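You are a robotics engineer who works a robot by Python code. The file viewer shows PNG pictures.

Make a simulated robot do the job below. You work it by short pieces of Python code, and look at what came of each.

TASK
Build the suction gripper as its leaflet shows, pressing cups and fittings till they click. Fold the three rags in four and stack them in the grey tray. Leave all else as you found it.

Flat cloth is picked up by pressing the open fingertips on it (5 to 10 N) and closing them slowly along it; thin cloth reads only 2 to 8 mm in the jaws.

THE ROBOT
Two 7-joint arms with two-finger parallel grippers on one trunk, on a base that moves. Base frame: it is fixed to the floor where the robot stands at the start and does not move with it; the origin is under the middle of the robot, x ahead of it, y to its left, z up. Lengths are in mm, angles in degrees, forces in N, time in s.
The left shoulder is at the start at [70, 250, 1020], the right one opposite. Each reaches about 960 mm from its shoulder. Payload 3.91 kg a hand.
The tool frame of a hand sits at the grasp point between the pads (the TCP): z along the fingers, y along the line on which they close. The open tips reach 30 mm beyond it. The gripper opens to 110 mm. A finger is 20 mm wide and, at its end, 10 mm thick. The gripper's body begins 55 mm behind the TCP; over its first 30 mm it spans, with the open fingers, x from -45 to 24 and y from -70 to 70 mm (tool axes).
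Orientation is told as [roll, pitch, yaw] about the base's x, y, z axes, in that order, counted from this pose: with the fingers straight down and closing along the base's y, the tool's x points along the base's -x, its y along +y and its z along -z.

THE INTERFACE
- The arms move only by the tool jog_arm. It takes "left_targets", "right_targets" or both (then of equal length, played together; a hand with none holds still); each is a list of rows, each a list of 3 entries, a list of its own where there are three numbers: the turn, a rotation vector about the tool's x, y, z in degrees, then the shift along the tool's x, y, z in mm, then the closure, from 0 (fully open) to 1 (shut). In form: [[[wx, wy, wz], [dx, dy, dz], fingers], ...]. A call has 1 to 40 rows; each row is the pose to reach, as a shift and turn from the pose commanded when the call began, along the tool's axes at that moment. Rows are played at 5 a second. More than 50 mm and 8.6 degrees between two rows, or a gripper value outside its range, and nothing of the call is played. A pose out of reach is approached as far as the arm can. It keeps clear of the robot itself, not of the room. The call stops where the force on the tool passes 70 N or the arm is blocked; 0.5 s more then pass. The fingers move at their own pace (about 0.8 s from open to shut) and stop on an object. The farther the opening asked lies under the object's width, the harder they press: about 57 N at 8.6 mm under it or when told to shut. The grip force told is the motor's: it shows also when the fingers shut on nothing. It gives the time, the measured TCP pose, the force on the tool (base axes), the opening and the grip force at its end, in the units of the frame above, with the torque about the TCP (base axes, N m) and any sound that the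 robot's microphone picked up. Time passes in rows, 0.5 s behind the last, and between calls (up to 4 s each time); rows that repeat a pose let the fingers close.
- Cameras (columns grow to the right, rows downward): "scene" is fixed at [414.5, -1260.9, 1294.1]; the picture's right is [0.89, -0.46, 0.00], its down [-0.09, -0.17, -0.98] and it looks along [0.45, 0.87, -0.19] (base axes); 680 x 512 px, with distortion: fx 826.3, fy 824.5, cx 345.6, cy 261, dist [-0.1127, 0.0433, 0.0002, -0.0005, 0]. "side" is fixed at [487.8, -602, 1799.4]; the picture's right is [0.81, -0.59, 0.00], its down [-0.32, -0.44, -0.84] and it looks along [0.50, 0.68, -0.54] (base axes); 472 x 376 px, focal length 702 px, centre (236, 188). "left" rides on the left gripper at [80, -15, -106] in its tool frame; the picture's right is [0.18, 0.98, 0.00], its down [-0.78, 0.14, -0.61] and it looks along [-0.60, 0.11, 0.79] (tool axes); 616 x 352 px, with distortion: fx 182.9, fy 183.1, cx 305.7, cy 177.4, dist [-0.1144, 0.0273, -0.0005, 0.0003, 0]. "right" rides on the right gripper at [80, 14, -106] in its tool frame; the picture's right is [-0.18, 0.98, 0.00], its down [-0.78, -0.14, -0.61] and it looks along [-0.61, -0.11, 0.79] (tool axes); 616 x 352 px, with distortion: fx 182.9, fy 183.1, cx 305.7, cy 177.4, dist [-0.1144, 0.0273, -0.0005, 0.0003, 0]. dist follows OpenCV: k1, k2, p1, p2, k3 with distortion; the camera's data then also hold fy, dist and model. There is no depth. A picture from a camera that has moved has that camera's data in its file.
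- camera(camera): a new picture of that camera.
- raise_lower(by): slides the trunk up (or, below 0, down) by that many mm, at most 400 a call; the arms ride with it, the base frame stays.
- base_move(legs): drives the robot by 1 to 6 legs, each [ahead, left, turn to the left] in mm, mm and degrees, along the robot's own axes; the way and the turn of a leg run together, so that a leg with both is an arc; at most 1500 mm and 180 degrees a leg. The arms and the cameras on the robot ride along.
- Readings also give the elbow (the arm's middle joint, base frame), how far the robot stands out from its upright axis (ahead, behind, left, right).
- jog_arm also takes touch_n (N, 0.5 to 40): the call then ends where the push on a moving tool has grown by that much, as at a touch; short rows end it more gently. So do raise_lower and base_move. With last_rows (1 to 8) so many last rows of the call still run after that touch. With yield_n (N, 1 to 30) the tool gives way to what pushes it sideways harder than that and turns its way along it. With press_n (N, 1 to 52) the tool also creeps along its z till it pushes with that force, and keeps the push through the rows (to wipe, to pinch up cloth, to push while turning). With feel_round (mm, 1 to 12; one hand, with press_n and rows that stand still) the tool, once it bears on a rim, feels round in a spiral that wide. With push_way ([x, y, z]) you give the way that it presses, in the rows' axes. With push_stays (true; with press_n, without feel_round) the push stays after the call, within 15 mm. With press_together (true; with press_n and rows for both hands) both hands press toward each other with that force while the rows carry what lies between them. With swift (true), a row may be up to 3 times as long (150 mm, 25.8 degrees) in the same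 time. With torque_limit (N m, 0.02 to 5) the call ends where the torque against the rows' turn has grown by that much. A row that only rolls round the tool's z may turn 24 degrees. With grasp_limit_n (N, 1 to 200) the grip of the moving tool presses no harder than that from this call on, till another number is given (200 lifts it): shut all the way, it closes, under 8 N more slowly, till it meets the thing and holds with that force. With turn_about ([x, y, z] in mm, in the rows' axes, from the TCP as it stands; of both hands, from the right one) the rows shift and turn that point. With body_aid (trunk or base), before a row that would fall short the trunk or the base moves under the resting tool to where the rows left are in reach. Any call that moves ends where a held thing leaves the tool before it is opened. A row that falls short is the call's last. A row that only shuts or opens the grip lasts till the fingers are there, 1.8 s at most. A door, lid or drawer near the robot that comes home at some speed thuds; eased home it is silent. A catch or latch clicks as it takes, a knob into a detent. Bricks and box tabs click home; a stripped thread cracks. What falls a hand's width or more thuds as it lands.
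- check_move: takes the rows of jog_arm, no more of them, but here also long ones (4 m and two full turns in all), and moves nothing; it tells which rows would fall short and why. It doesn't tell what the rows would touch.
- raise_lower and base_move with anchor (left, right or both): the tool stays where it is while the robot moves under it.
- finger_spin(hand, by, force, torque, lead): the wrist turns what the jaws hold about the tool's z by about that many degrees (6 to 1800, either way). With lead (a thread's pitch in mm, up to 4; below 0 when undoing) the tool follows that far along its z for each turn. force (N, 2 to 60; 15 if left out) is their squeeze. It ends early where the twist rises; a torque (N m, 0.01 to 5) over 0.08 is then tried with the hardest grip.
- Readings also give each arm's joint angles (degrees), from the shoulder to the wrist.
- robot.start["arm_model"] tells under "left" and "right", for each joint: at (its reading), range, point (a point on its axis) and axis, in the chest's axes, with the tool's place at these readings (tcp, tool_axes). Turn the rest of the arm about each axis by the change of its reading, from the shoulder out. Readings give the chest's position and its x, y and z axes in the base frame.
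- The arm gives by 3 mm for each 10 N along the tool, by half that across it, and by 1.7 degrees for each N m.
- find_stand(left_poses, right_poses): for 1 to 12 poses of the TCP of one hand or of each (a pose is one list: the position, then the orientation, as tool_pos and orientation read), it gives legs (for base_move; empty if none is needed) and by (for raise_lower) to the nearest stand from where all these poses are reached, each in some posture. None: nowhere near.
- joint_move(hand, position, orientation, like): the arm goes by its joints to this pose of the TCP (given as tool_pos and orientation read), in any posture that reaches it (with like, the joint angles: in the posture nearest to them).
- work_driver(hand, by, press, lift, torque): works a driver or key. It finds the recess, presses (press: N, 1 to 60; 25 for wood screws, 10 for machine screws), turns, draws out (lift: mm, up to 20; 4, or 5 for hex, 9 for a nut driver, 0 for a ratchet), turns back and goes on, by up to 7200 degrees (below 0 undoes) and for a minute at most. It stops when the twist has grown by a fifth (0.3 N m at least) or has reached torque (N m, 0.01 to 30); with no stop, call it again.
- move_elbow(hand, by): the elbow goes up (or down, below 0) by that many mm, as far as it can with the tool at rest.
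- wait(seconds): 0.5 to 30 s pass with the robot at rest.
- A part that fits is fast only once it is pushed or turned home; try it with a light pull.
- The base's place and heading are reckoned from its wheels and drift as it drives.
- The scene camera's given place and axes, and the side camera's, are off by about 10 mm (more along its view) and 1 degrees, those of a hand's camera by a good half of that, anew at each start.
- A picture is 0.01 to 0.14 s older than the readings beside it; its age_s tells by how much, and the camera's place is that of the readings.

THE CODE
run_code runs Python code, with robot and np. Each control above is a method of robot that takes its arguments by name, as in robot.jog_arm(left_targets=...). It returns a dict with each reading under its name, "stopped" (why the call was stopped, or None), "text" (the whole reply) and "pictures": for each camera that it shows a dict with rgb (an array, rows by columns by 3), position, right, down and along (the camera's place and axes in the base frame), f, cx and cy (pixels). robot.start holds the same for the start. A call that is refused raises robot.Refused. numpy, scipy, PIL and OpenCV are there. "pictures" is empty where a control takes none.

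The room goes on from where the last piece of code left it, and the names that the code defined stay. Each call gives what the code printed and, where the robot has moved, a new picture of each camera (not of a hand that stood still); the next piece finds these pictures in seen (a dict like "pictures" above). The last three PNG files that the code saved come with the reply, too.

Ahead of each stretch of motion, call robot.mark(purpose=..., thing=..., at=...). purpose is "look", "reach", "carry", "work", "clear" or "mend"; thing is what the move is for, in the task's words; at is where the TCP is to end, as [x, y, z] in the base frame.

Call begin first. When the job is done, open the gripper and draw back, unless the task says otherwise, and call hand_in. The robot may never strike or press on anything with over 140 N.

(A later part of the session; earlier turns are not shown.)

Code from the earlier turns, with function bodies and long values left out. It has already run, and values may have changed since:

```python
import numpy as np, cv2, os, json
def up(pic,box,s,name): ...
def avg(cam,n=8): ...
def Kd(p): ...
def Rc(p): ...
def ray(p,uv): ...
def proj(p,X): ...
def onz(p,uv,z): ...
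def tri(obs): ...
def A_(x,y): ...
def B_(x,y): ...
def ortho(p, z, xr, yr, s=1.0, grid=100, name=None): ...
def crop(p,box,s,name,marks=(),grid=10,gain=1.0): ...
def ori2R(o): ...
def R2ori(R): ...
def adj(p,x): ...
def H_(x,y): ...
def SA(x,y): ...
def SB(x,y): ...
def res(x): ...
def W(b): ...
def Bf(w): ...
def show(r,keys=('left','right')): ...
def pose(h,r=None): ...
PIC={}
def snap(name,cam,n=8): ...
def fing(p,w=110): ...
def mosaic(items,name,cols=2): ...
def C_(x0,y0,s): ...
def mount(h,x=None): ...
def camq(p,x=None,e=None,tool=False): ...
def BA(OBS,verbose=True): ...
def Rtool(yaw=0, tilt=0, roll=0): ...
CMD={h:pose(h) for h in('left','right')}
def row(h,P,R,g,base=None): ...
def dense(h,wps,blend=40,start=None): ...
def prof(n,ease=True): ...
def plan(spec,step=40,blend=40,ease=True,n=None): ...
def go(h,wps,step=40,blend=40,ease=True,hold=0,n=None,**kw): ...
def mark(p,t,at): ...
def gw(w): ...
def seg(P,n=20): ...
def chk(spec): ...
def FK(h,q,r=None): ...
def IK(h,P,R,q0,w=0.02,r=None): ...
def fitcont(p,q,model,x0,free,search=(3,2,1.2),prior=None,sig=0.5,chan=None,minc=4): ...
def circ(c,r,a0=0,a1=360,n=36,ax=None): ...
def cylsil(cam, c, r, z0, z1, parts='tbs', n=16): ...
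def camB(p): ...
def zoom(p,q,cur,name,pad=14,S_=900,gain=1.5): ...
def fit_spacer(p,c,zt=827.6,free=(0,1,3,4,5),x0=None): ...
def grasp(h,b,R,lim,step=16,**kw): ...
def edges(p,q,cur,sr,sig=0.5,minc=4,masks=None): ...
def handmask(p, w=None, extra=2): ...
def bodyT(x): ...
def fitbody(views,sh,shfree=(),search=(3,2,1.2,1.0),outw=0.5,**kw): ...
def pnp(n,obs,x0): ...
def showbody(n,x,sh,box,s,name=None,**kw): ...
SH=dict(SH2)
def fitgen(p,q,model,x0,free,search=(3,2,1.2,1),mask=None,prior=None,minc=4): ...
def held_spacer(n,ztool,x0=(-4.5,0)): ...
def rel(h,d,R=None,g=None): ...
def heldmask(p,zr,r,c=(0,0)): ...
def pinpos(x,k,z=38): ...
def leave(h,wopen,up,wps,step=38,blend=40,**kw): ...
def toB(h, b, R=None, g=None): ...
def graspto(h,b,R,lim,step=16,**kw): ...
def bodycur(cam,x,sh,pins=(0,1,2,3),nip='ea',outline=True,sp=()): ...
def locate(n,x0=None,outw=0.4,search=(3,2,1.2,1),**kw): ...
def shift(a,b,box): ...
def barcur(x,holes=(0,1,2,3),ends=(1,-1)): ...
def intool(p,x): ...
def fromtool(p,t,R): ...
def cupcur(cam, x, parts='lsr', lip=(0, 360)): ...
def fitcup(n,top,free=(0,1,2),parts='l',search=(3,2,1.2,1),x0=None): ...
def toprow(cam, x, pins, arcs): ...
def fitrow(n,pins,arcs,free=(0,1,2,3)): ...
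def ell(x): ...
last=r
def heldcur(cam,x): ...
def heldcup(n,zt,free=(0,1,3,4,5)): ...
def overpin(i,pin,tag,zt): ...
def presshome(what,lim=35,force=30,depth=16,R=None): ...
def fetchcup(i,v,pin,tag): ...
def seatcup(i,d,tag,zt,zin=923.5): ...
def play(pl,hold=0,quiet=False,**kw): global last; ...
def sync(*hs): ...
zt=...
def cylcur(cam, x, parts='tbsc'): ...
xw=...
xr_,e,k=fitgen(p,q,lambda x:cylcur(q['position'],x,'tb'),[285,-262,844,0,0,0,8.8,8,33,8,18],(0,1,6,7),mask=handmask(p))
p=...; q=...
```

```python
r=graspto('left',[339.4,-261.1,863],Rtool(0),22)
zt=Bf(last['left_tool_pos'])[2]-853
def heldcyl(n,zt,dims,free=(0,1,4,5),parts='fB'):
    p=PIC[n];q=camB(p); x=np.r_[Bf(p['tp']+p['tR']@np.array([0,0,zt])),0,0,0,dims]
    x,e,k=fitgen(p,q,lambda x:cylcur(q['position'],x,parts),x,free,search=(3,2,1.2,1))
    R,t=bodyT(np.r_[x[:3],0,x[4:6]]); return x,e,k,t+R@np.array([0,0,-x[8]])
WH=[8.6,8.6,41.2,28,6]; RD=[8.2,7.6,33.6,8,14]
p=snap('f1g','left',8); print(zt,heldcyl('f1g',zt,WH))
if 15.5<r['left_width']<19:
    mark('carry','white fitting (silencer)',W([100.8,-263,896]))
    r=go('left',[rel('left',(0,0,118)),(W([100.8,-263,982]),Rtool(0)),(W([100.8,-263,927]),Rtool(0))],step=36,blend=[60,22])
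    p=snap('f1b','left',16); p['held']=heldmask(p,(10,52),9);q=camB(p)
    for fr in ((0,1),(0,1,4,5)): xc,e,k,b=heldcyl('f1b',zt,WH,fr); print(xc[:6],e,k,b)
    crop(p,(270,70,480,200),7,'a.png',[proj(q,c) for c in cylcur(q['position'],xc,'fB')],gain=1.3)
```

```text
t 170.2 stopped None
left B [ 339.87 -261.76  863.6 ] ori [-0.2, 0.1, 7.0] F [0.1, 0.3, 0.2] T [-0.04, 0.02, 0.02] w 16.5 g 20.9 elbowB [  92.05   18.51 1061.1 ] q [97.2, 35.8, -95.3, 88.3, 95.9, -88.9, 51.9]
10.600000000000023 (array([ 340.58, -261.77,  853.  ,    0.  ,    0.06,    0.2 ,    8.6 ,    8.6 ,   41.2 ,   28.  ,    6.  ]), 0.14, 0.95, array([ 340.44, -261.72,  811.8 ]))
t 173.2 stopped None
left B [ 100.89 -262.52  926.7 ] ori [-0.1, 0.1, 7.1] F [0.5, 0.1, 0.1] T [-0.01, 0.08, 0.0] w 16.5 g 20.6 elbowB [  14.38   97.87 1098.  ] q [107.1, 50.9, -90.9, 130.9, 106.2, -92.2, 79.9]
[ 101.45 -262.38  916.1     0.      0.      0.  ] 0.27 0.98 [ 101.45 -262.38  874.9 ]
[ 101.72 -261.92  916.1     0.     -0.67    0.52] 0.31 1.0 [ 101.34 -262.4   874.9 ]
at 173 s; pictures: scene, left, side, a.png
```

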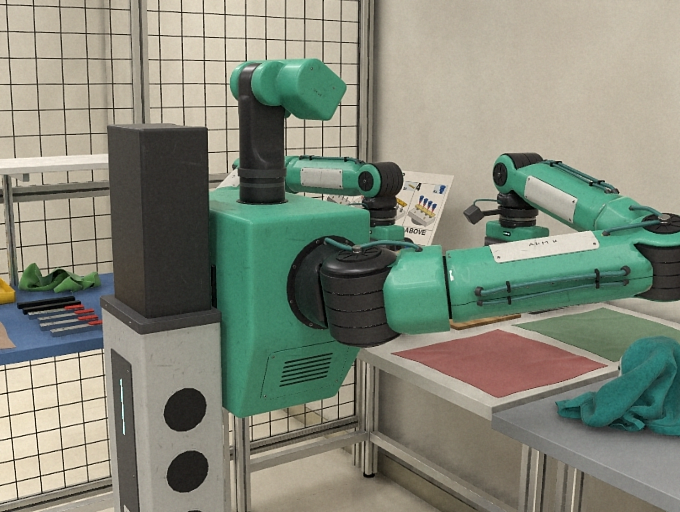

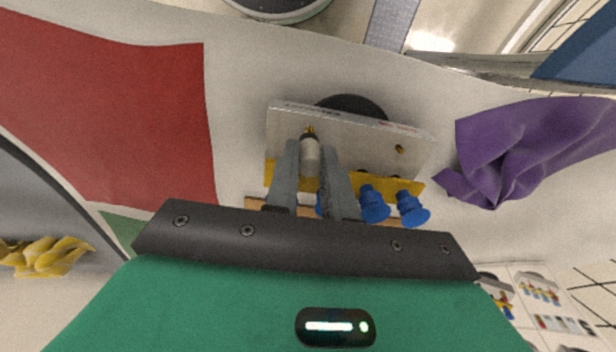

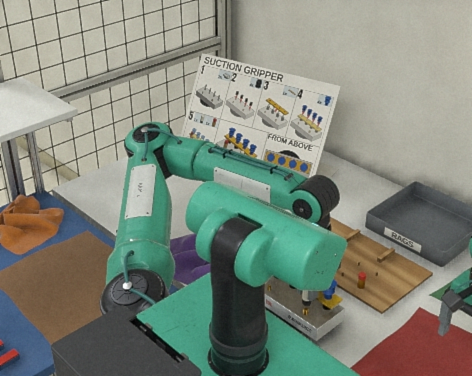

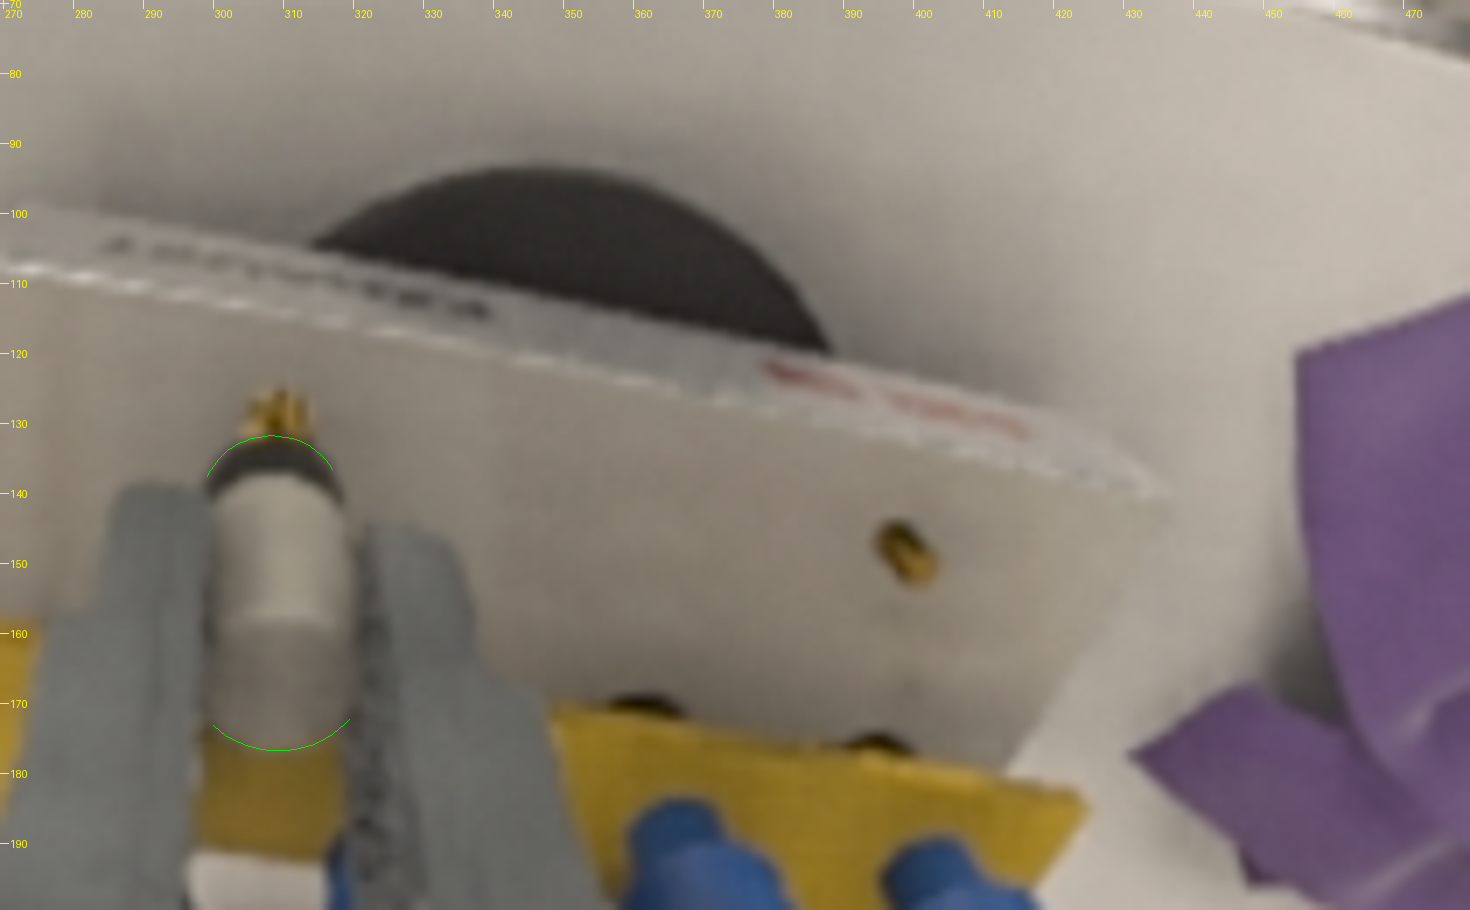

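```python
def yel(p):
    a=p['rgb'].astype(float); y=np.clip((a[...,0]-a[...,2])/(a[...,0]+a[...,2]+10)*300,0,255)
    d=dict(p); d.pop('_g',None); d['rgb']=np.repeat(y[...,None],3,2); return d
def nippos(x,n,z=11):
    R_,t_=bodyT(x); return np.array([SH[n+'a'],SH[n+'b'],z])@R_.T+t_
p=PIC['f1b'];q=camB(p); mk=handmask(p,extra=1)|heldmask(p,(11,51),7.5)
XB=np.array([126.3,-211.5,843.8,1.0,0,0])
for im in (p,yel(p)):
    for fr in ((0,1,2,3),(0,1,3)):
        xq,e,k=fitgen(im,q,lambda x:bodycur(q['position'],x,SH,pins=(),outline=False),XB,fr,mask=mk); print(xq,e,k,nippos(xq,'e'),nippos(xq,'a'))
crop(p,(290,110,330,150),20,'a.png',[proj(q,c) for c in bodycur(q['position'],xq,SH,pins=(),outline=False)+cylcur(q['position'],xc,'fB')],gain=1.3);
```

```text
[ 129.5  -210.47  843.88    0.77    0.      0.  ] 0.25 0.66 [ 104.32 -260.7   854.88] [ 102.85 -160.09  854.88]
[ 133.67 -207.91  843.8     5.48    0.      0.  ] 0.2 0.5 [ 112.69 -260.04  854.8 ] [ 102.98 -159.88  854.8 ]
[ 129.75 -209.56  842.38    1.56    0.      0.  ] 0.28 0.33 [ 105.26 -260.13  853.38] [ 102.41 -159.55  853.38]
[ 129.17 -210.39  843.8     1.55    0.      0.  ] 0.37 0.36 [ 104.67 -260.96  854.8 ] [ 101.84 -160.37  854.8 ]
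at 173 s; pictures: a.png
```

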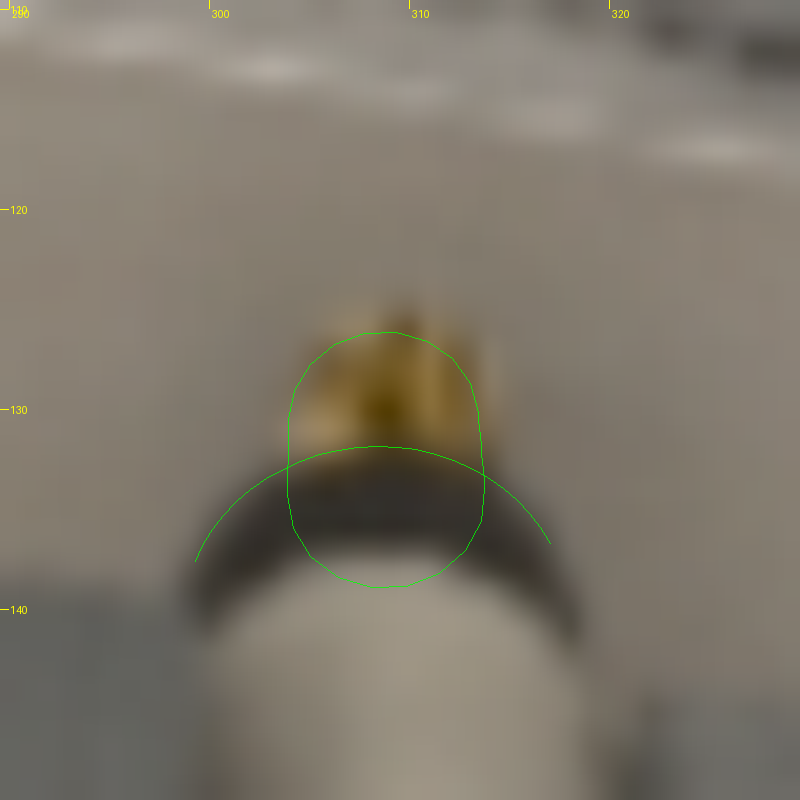

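```python
def fullcur(cam,x,nip='ea'):
    R,t=bodyT(x); out=bodycur(cam,x,SH,pins=(),nip=nip,outline=False); c=(cam-t)@R
    ex=[np.linspace([-43,-85,-30],[-43,85,-30],40),np.linspace([-38,94,0],[0,94,0],14),np.linspace([-38,-94,0],[0,-94,0],14),np.linspace([19.2-17.1,-85,20.3],[19.2-17.1,85,20.3],40),np.linspace([19.2-15,90,26],[19.2+10,90,26],10)]
    return out+[o@R.T+t for o in ex]
for x0 in ([129,-210.4,843.8,1,0,0],[127,-210.4,843.8,1,0,0]):
  for fr in ((0,1,2,3),(0,1,3)):
    xq,e,k=fitgen(p,q,lambda x:fullcur(q['position'],x),x0,fr,mask=mk); print(xq,e,k,nippos(xq,'e'),nippos(xq,'a'))
crop(p,(250,85,450,200),7.5,'a.png',[proj(q,c) for c in fullcur(q['position'],xq)],gain=1.3);
```

```text
[ 128.73 -211.06  845.25    0.44    0.      0.  ] 0.3 0.7 [ 103.26 -261.14  856.25] [ 102.38 -160.52  856.25]
[ 129.1  -210.78  843.8     0.42    0.      0.  ] 0.31 0.65 [ 103.62 -260.86  854.8 ] [ 102.77 -160.24  854.8 ]
[ 128.73 -211.06  845.25    0.44    0.      0.  ] 0.3 0.7 [ 103.26 -261.14  856.25] [ 102.38 -160.52  856.25]
[ 129.1  -210.78  843.8     0.42    0.      0.  ] 0.31 0.65 [ 103.62 -260.86  854.8 ] [ 102.77 -160.24  854.8 ]
at 173 s; pictures: a.png
```

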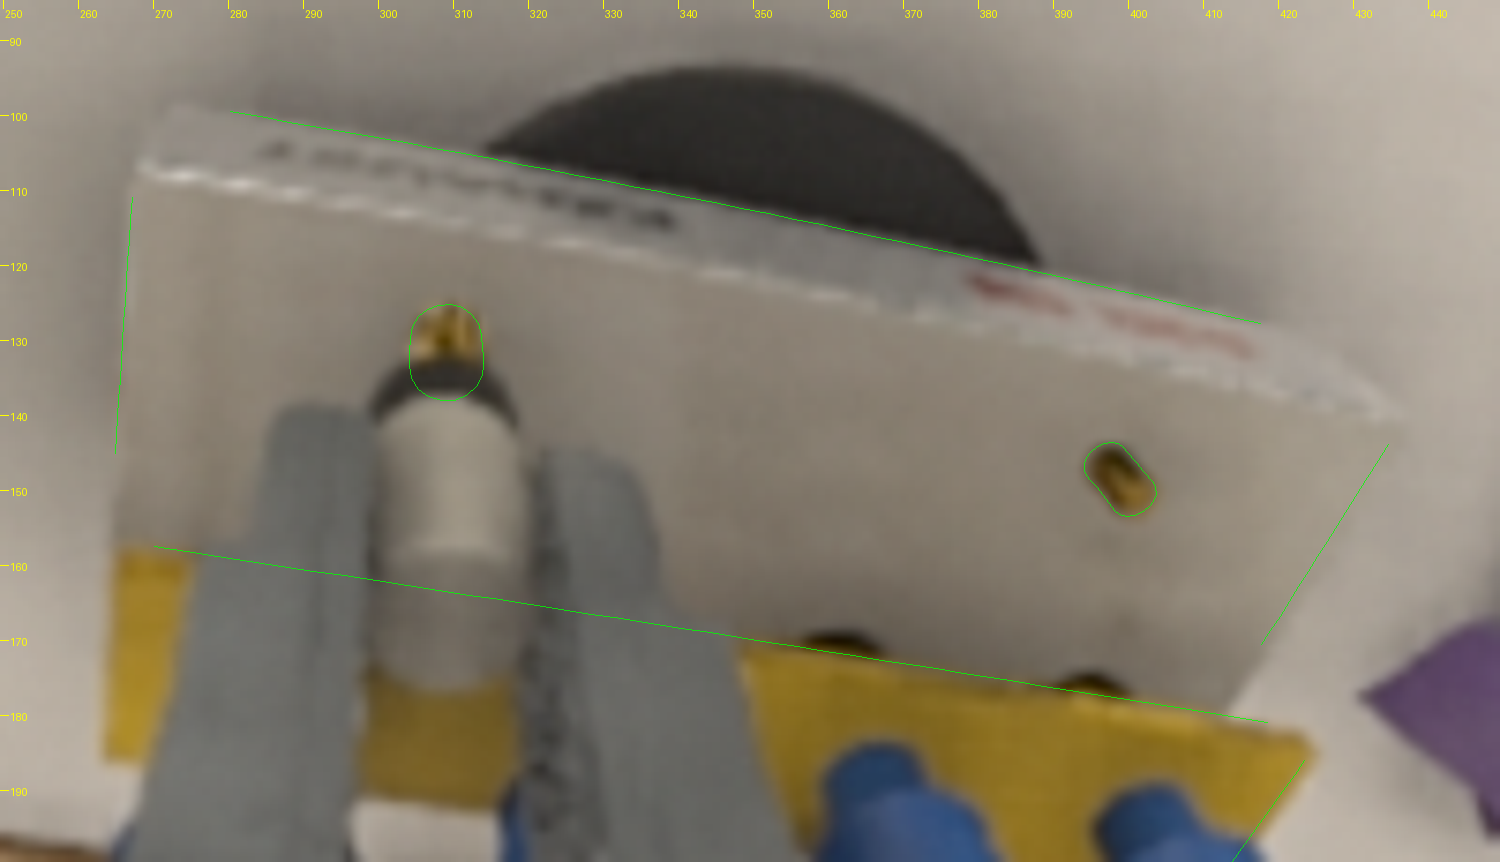

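```python
mark('work','white fitting (silencer)',W([103,-261,896]))
r=go('left',[rel('left',(2.3,1.45,-5)),rel('left',(2.3,1.45,-29))],step=3,ease=False,touch_n=12,blend=0)
p=snap('f1c','left',6); x,e,k,b=heldcyl('f1c',zt,WH); print(x[:6],e,k,b); crop(p,(260,100,380,200),7,'a.png',gain=1.3);
```

```text
t 175.5 stopped None
left B [ 102.68 -261.13  898.2 ] ori [-0.3, -0.2, 7.1] F [0.0, 0.0, 0.1] T [-0.01, 0.01, -0.01] w 16.5 g 20.5 elbowB [  15.67  100.93 1083.  ] q [104.1, 51.5, -92.6, 132.0, 101.8, -90.0, 80.0]
[ 103.79 -261.04  887.6     0.     -0.22    0.47] 0.17 0.95 [ 103.45 -261.19  846.4 ]
at 176 s; pictures: scene, left, side, a.png
```

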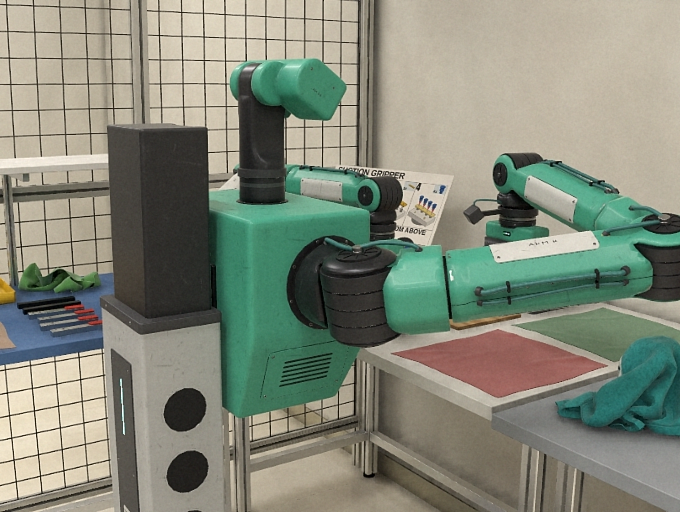

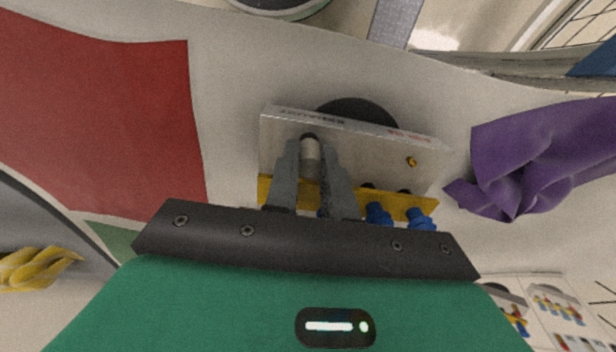

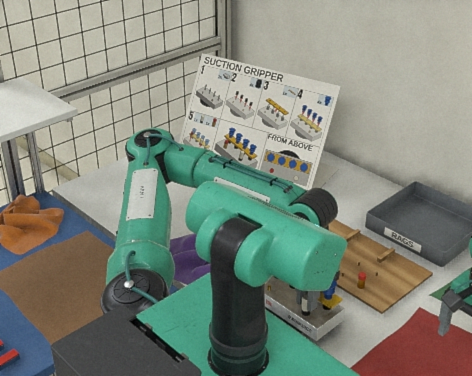

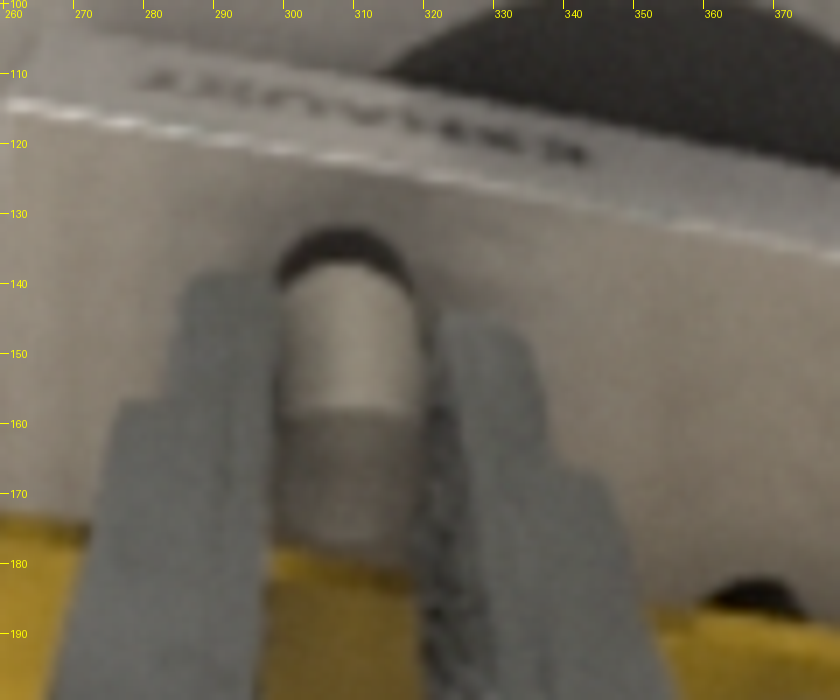

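```python
print(presshome('white',lim=36,force=32,depth=19))
```

```text
['heard: snap', "stopped in row 9 (left hand): the force on the tool changed by as much as was asked; the commanded pose now lies on the row's line, as far along as the tool got"]
t 177.9 stopped stopped in row 9 (left hand): the force on the tool changed by as much as was asked; the commanded pose now lies on the row's line, as far along as the tool got
left B [ 103.35 -261.41  896.2 ] ori [0.0, 0.0, 7.1] F [-0.9, -0.3, 2.3] T [-0.02, 0.1, 0.03] w 16.5 g 33.0 elbowB [  16.63   99.7  1085.9 ] q [104.8, 51.2, -93.7, 131.7, 101.8, -89.6, 79.9]
sank 2.0
t 178.5 stopped None
left B [ 103.35 -261.41  896.2 ] ori [0.0, -0.1, 7.2] F [1.6, -0.5, -6.8] T [-0.03, -0.01, 0.02] w 16.5 g 33.0 elbowB [  15.55   99.94 1085.9 ] q [104.8, 51.3, -93.7, 131.9, 101.8, -89.7, 80.1]
rose 0.0
True
at 179 s; pictures: scene, side
```

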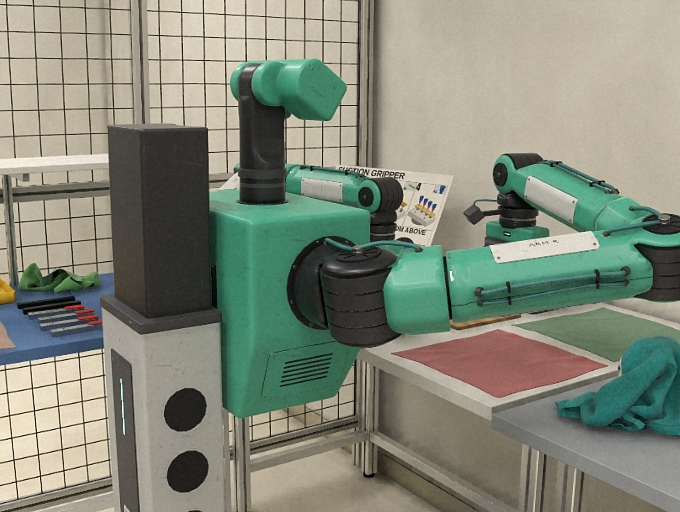

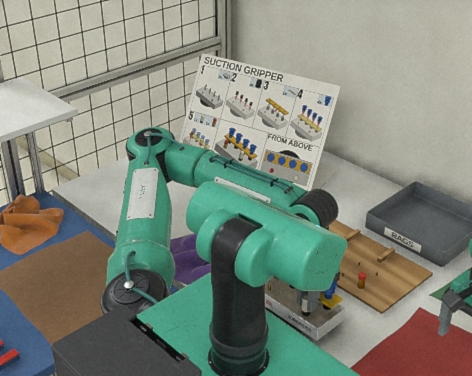

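```python
mark('reach','red fitting',W([284.5,-260.3,857]))
r=leave('left',32,72,[(W([272,-260,962]),Rtool(0)),(W([284.5,-260.3,902]),Rtool(0))],blend=[18,28],step=36); sync('left')
p=snap('f2a','left',12);q=camB(p)
xr_,e,k=fitgen(p,q,lambda x:cylcur(q['position'],x,'tb'),[284.5,-260.3,844.5,0,0,0,*RD],(0,1,6,7),mask=handmask(p)); print(xr_,e,k)
crop(p,(270,100,350,170),8,'b.png',[proj(q,c) for c in cylcur(q['position'],xr_,'tb')],gain=1.3)
if e<.35 and k>.7:
    r=graspto('left',[xr_[0],xr_[1],857],Rtool(0),22)
    zt=Bf(last['left_tool_pos'])[2]-844.6
    p=snap('f2g','left',8); x,e,k,b=heldcyl('f2g',zt,RD); print(zt,x[:6],e,k,b)
    if 14<r['left_width']<17.5:
        mark('carry','red fitting',W([102.3,-161,890]))
        r=go('left',[rel('left',(0,0,118)),(W([102,-161,978]),Rtool(0)),(W([102,-161,921]),Rtool(0))],step=36,blend=[60,22])
        p=snap('f2b','left',16); q=camB(p); mk=handmask(p,extra=1)|heldmask(p,(13,46),7)
        for fr in ((0,1),(0,1,4,5)): xc,e,k,b=heldcyl('f2b',zt,RD,fr); print(xc[:6],e,k,b)
        for fr in ((0,1,2,3),(0,1,3)):
            xq,e,k=fitgen(p,q,lambda x:fullcur(q['position'],x,'a'),[128.5,-211,843.8,.5,0,0],fr,mask=mk); print(xq,e,k,nippos(xq,'a'))
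        crop(p,(160,80,370,200),7,'a.png',[proj(q,c) for c in cylcur(q['position'],xc,'fB')+fullcur(q['position'],xq,'a')],gain=1.3)
        crop(p,(290,110,330,150),20,'c.png',[proj(q,c) for c in cylcur(q['position'],xc,'fB')+fullcur(q['position'],xq,'a')],gain=1.3)
```

```text
t 182.2 stopped None
left B [ 284.72 -260.34  901.2 ] ori [-0.4, -0.2, 7.1] F [0.1, 0.1, 0.4] T [-0.01, 0.01, 0.0] w 32.5 g 0.0 elbowB [  69.16   45.59 1079.  ] q [100.9, 40.7, -93.9, 99.5, 98.6, -91.3, 58.4]
[ 284.41 -260.35  844.5     0.      0.      0.      8.11    7.99   33.6     8.     14.  ] 0.15 0.98
t 184.5 stopped None
left B [ 283.51 -260.29  857.5 ] ori [0.2, 0.2, 7.1] F [0.3, 0.2, 0.0] T [-0.03, 0.06, 0.01] w 15.7 g 15.4 elbowB [  72.15   45.31 1062.  ] q [98.0, 40.6, -96.3, 100.2, 95.7, -88.0, 58.9]
12.899999999999977 [ 284.49 -259.8   844.6     0.     -0.73    1.29] 0.1 1.0 [ 283.74 -260.23  811.01]
t 187.5 stopped None
left B [ 101.66 -160.71  921.5 ] ori [0.1, 0.3, 7.1] F [0.2, 0.0, 0.2] T [0.0, 0.03, 0.01] w 15.4 g 21.9 elbowB [ -76.22  161.83 1067.  ] q [106.0, 67.4, -90.7, 131.4, 104.1, -96.6, 64.5]
[ 102.18 -160.74  908.6     0.      0.      0.  ] 0.41 1.0 [ 102.18 -160.74  875.  ]
[ 102.65 -160.23  908.6     0.     -1.2     1.42] 0.28 0.91 [ 101.82 -160.93  875.02]
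[ 127.8  -212.89  844.31    0.81    0.      0.  ] 0.2 0.65 [ 101.13 -162.53  855.31]
[ 128.   -212.82  843.8     0.82    0.      0.  ] 0.26 0.66 [ 101.31 -162.46  854.8 ]
at 187 s; pictures: scene, left, side, b.png, a.png, c.png
```

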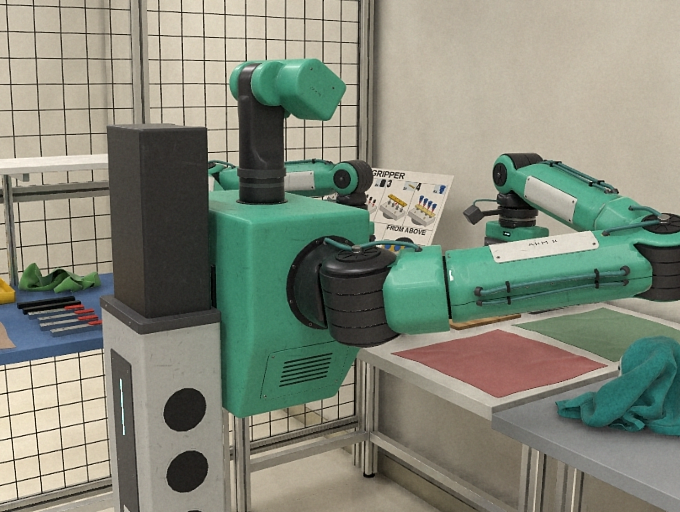

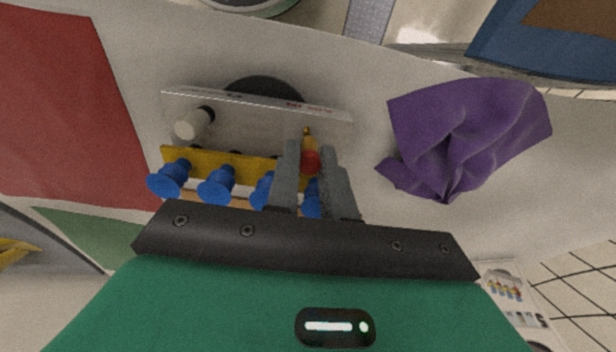

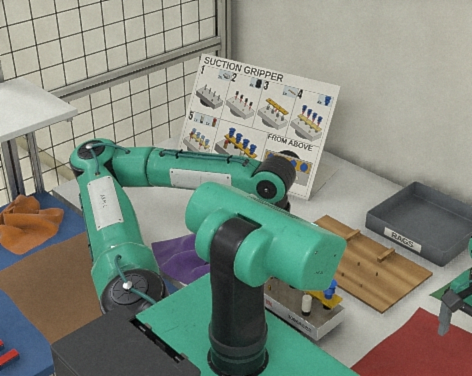

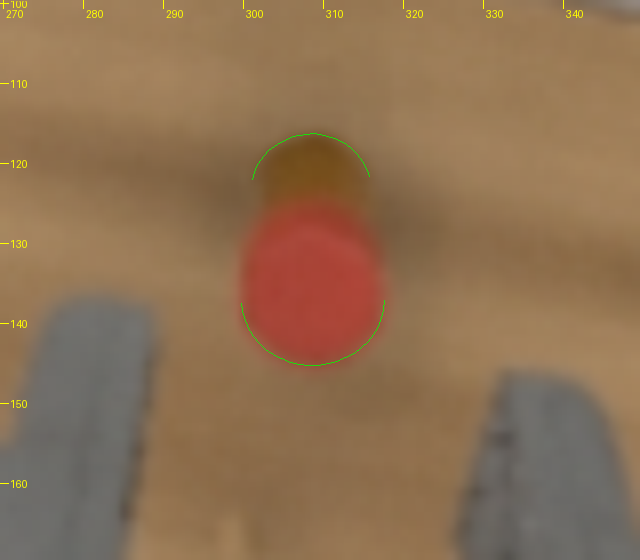

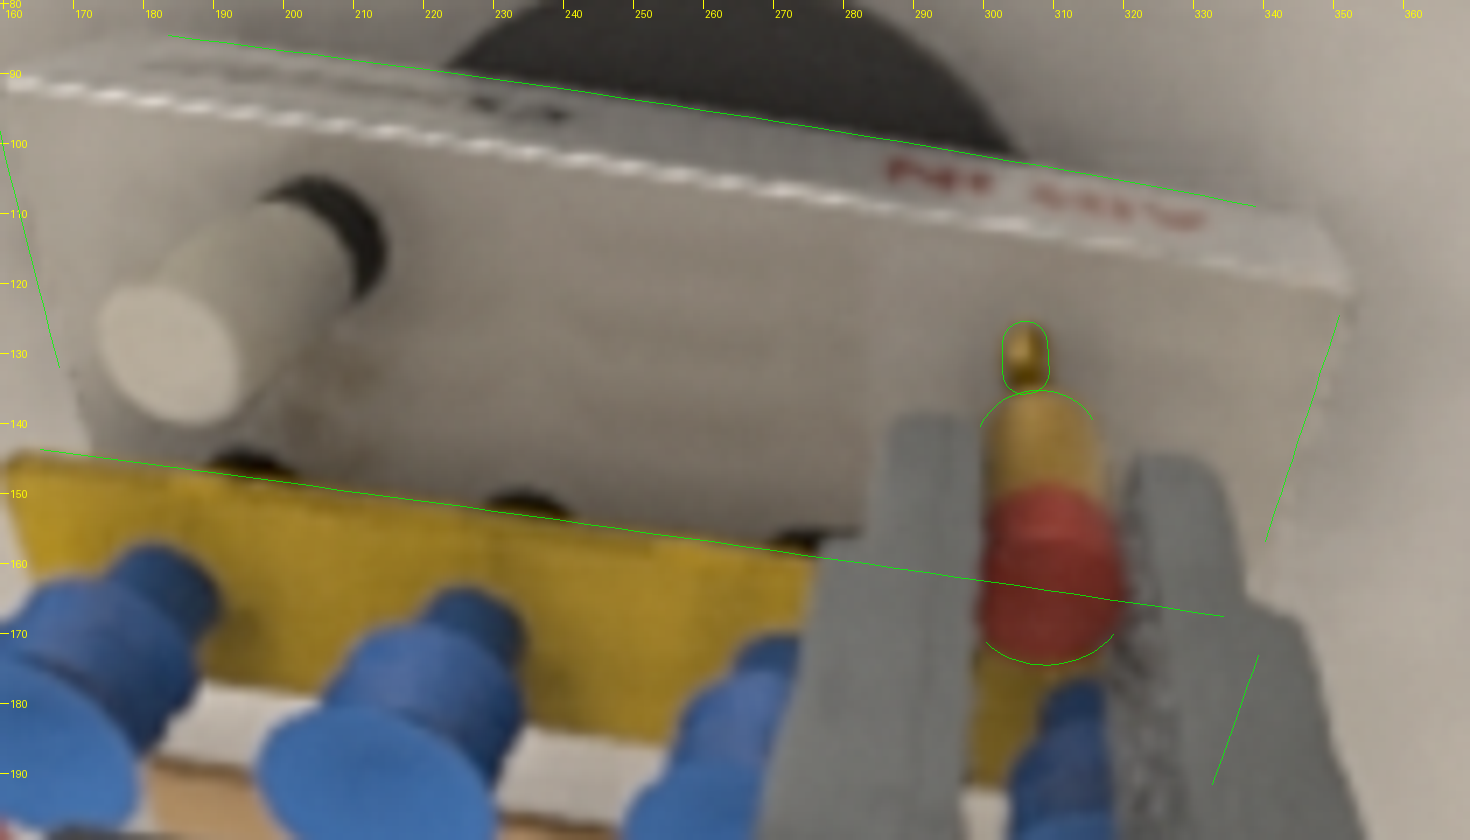

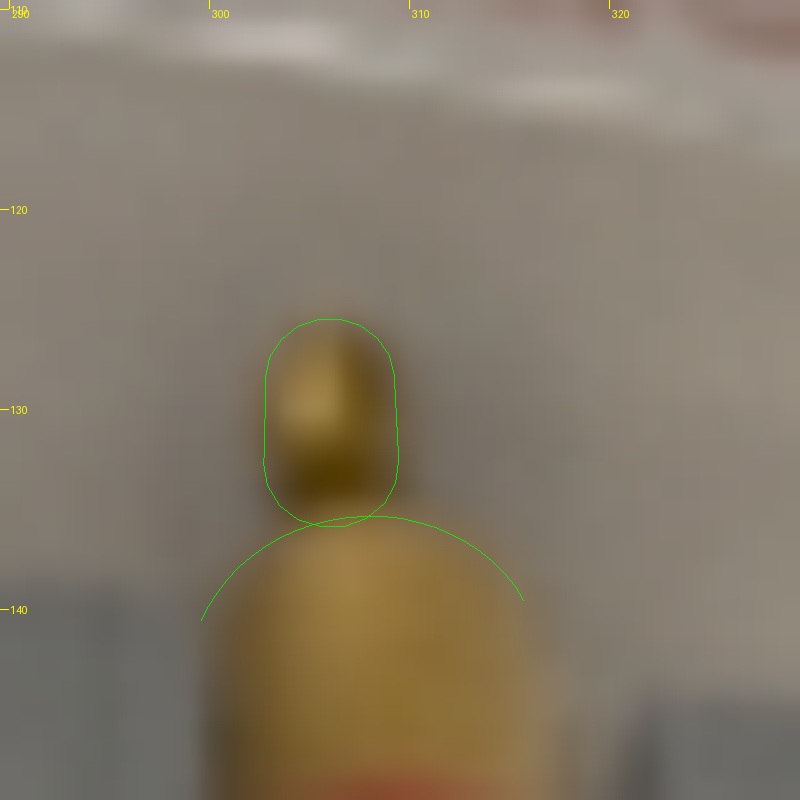

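```python
mark('work','red fitting',W([101,-162.4,890]))
r=go('left',[rel('left',(-0.6,-1.65,-5)),rel('left',(-0.6,-1.65,-28.5))],step=3,ease=False,touch_n=12,blend=0)
p=snap('f2c','left',6); x,e,k,b=heldcyl('f2c',zt,RD); print(x[:6],e,k,b)
if Bf(last['left_tool_pos'])[2]<896 and np.abs(x[4:6]).max()<4: print(presshome('red',lim=36,force=32,depth=19))
p=snap('f2d','left',6); crop(p,(140,80,380,220),6,'a.png',gain=1.3);
```

```text
t 189.7 stopped None
left B [ 100.9  -162.73  898.4 ] ori [0.1, 0.1, 7.1] F [1.1, 0.7, 12.2] T [0.02, 0.1, 0.0] w 15.4 g 21.8 elbowB [ -76.32  161.84 1062.9 ] q [104.9, 67.7, -93.7, 132.5, 100.9, -93.7, 64.7]
[ 102.19 -162.16  885.5     0.     -0.06    1.82] 0.34 0.86 [ 101.12 -162.2   851.92]
at 190 s; pictures: scene, left, side, a.png
```

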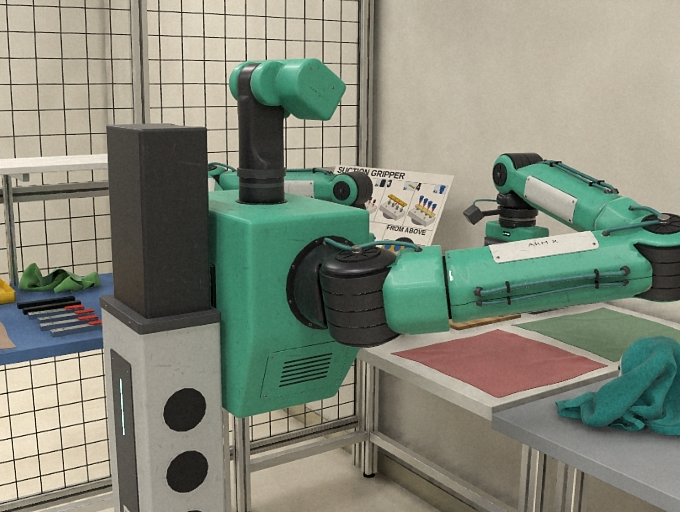

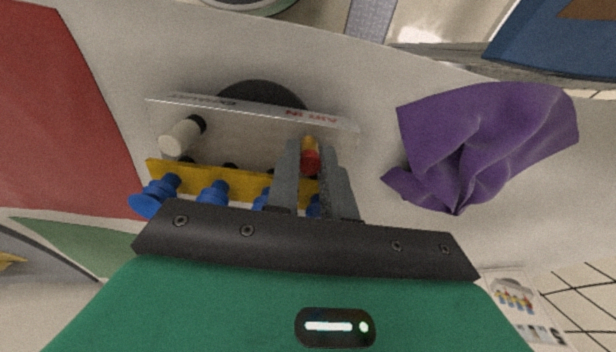

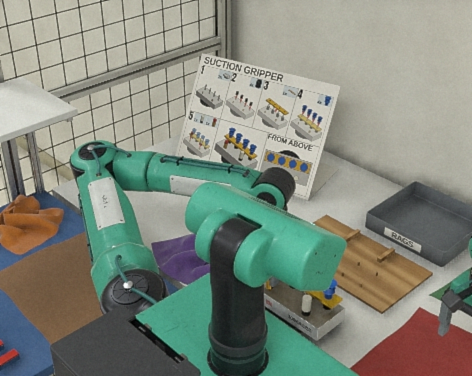

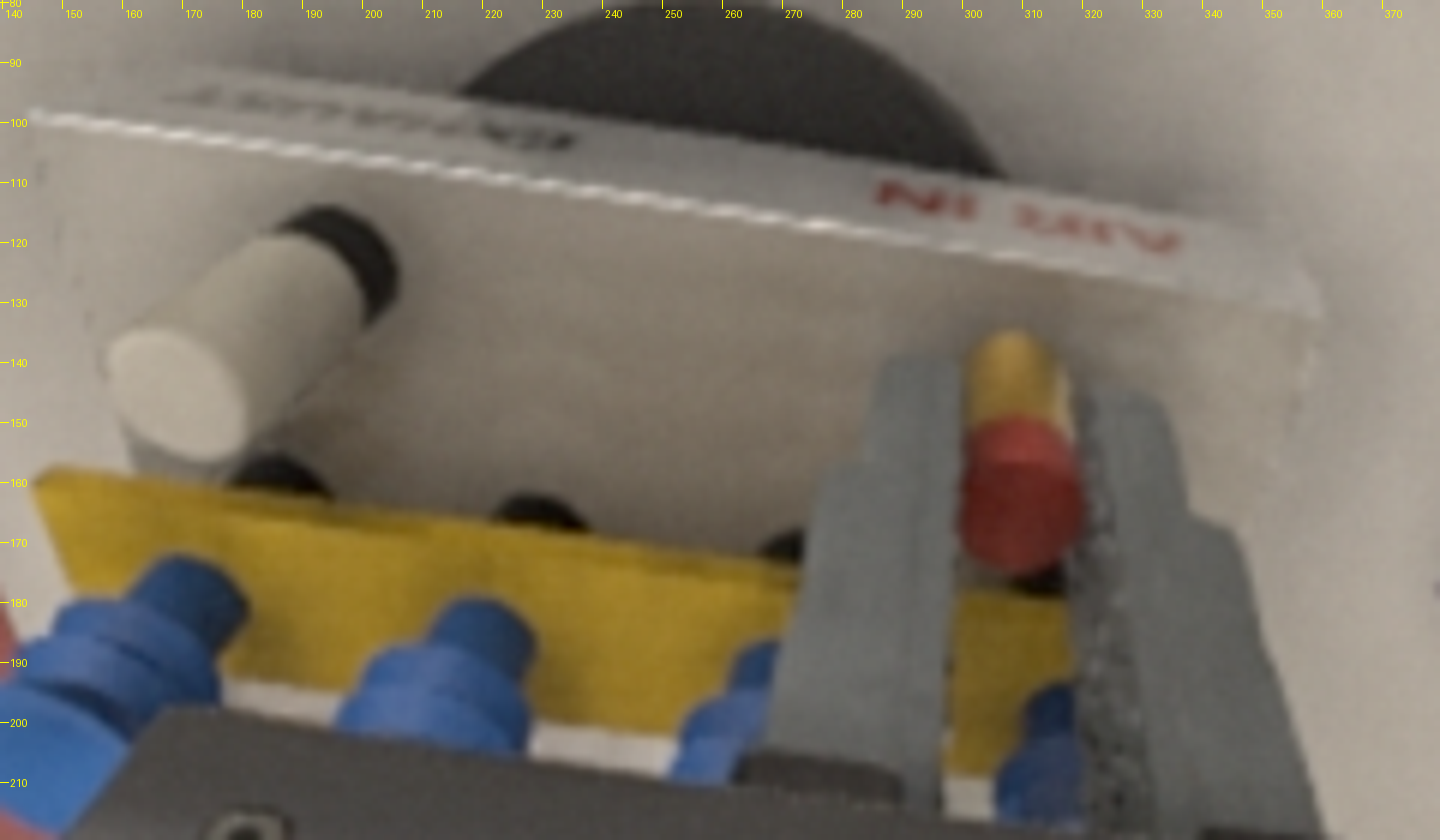

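```python
p=PIC['f2d'];q=camB(p); mk=handmask(p,extra=1)|heldmask(p,(13,47),9)
def fullcur2(cam,x):
    R,t=bodyT(x); c=(cam-t)@R
    return fullcur(cam,x,'')+[o@R.T+t for o in cylsil(c,(SH['ea'],SH['eb']),8.6,0,8,'b',20)]
for fr in ((0,1,2,3),(0,1,3)):
    xq,e,k=fitgen(p,q,lambda x:fullcur2(q['position'],x),[128,-212.8,843.8,.8,0,0],fr,mask=mk); print(xq,e,k,nippos(xq,'a'))
for n in('f2b','f2c','f2d'):
    for fr in((0,1,4,5),(0,1,2,5)): x,e,k,b=heldcyl(n,zt,RD,fr); print(n,x[:6],e,k,b)
mosaic([crop(PIC['f2b'],(290,120,330,180),14,None,gain=1.3),crop(PIC['f2d'],(290,120,330,180),14,None,gain=1.3)],'a.png')
```

```text
[ 128.08 -212.06  844.35    0.79    0.      0.  ] 0.23 0.74 [ 101.42 -161.68  855.35]
[ 128.31 -212.37  843.8     0.79    0.      0.  ] 0.26 0.75 [ 101.65 -162.    854.8 ]
f2b [ 102.65 -160.23  908.6     0.     -1.2     1.42] 0.28 0.91 [ 101.82 -160.93  875.02]
f2b [  99.5  -161.15  912.43    0.      0.     -1.31] 0.28 0.93 [ 100.27 -161.15  878.84]
f2c [ 102.19 -162.16  885.5     0.     -0.06    1.82] 0.34 0.86 [ 101.12 -162.2   851.92]
f2c [ 103.23 -162.02  884.18    0.      0.      2.73] 0.34 0.86 [ 101.63 -162.02  850.61]
f2d [ 102.2  -162.18  885.5     0.      0.74    2.68] 0.29 0.82 [ 100.63 -161.75  851.94]
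f2d [ 107.47 -161.14  879.13    0.      0.      7.6 ] 0.31 0.91 [ 103.03 -161.14  845.82]
at 190 s; pictures: a.png
```

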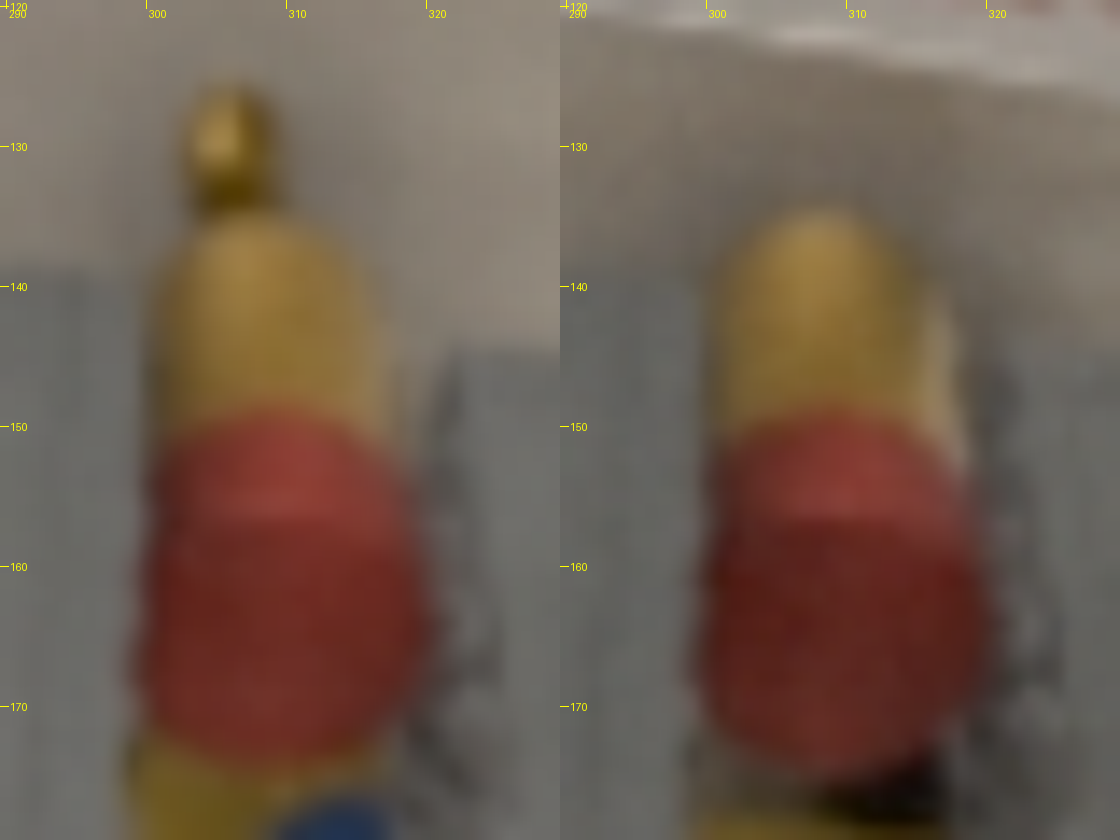

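```python
z0=Bf(last['left_tool_pos'])[2]
r=play({'left':[(*CMD['left'],1.0)]*3},press_n=30,feel_round=1.5,grasp_limit_n=36)
print(z0-Bf(last['left_tool_pos'])[2])
p=snap('f2e','left',6); x,e,k,b=heldcyl('f2e',zt,RD); print(x[:6],e,k,b); crop(p,(140,80,380,220),6,'a.png',gain=1.3);
```

```text
['the left tool went since the first touch: [0.1, -0.1, -1.7]']
t 206.4 stopped None
left B [ 101.1  -162.75  896.3 ] ori [0.3, 0.1, 7.9] F [0.0, 3.2, 4.9] T [0.2, 0.07, -0.05] w 15.4 g 33.2 elbowB [ -73.24  161.45 1053.1 ] q [101.2, 67.5, -89.8, 132.6, 100.1, -95.1, 66.0]
2.1000000000000227
[ 102.37 -162.47  883.4     0.      0.6     1.9 ] 0.29 0.7 [ 101.26 -162.12  849.82]
at 206 s; pictures: scene, side, a.png
```

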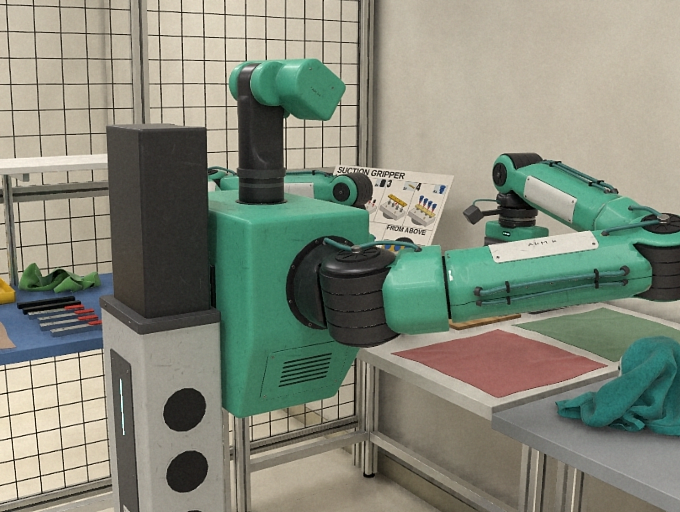

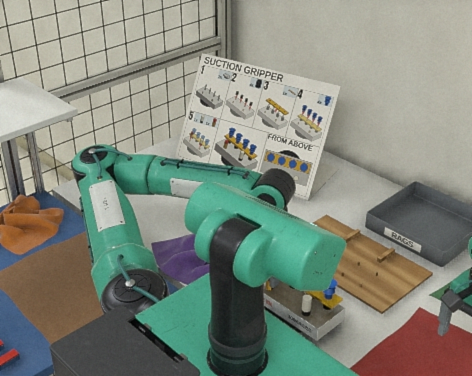

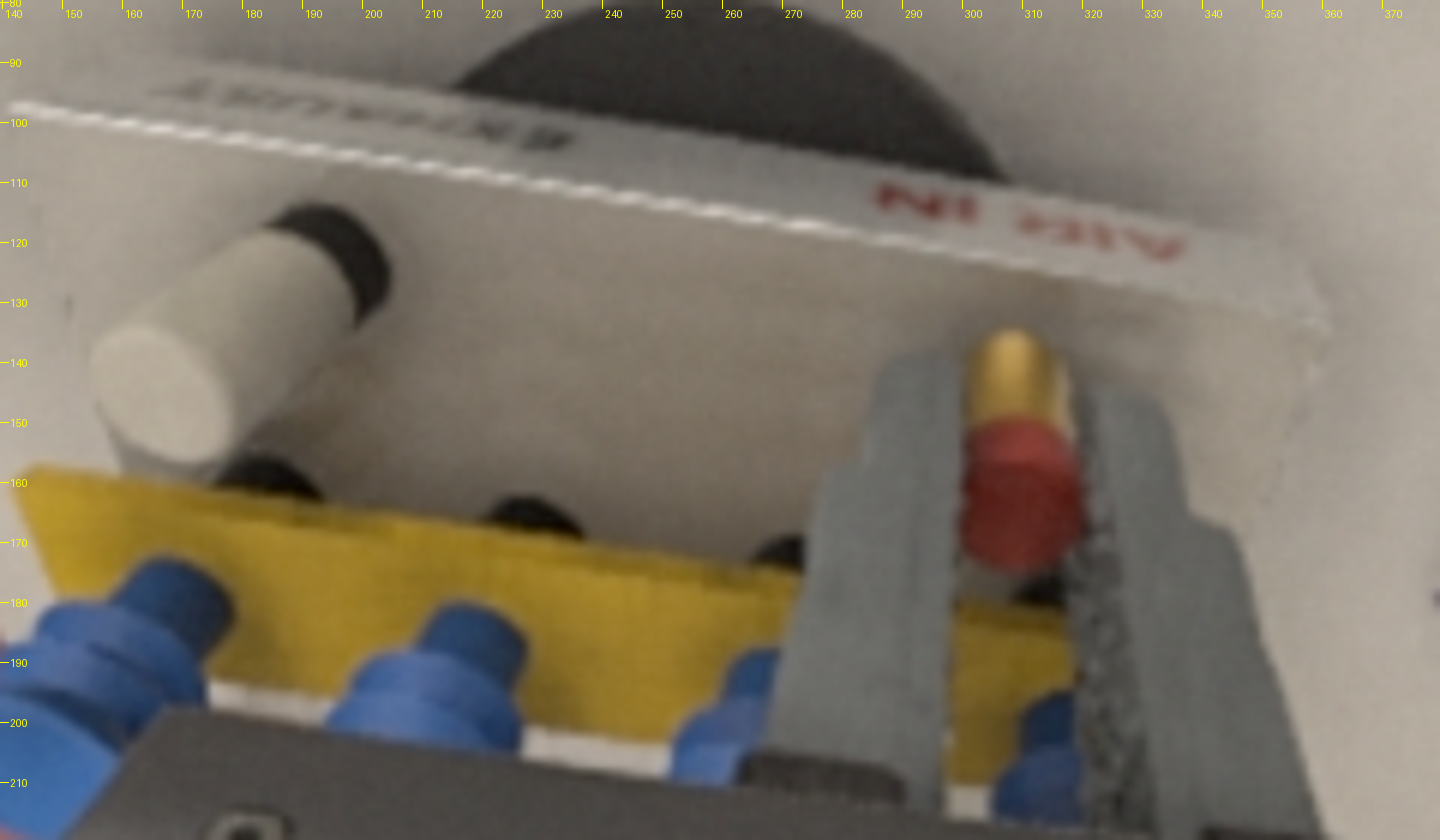

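```python
sync('left'); z0=Bf(last['left_tool_pos'])[2]
r=go('left',[rel('left',(-0.2,0.5,-2)),rel('left',(-0.2,0.5,-20))],step=1.8,ease=False,touch_n=30,blend=0)
print(z0-Bf(last['left_tool_pos'])[2])
p=snap('f2f','left',6); x,e,k,b=heldcyl('f2f',zt,RD); print(x[:6],e,k,b); crop(p,(140,80,380,220),6,'a.png',gain=1.3);
```

```text
['heard: snap', "stopped in row 12 (left hand): the force on the tool changed by as much as was asked; the commanded pose now lies on the row's line, as far along as the tool got"]
t 209.5 stopped stopped in row 12 (left hand): the force on the tool changed by as much as was asked; the commanded pose now lies on the row's line, as far along as the tool got
left B [ 101.78 -162.94  888.8 ] ori [0.3, -0.1, 7.4] F [0.1, 2.9, 2.1] T [0.05, 0.03, -0.04] w 15.4 g 33.4 elbowB [ -74.2   162.68 1049.  ] q [100.0, 67.7, -89.7, 132.9, 98.9, -94.6, 65.5]
7.5
[ 105.21 -162.04  875.9     0.     -0.52    4.05] 0.23 0.75 [ 102.84 -162.35  842.39]
at 209 s; pictures: scene, left, side, a.png
```

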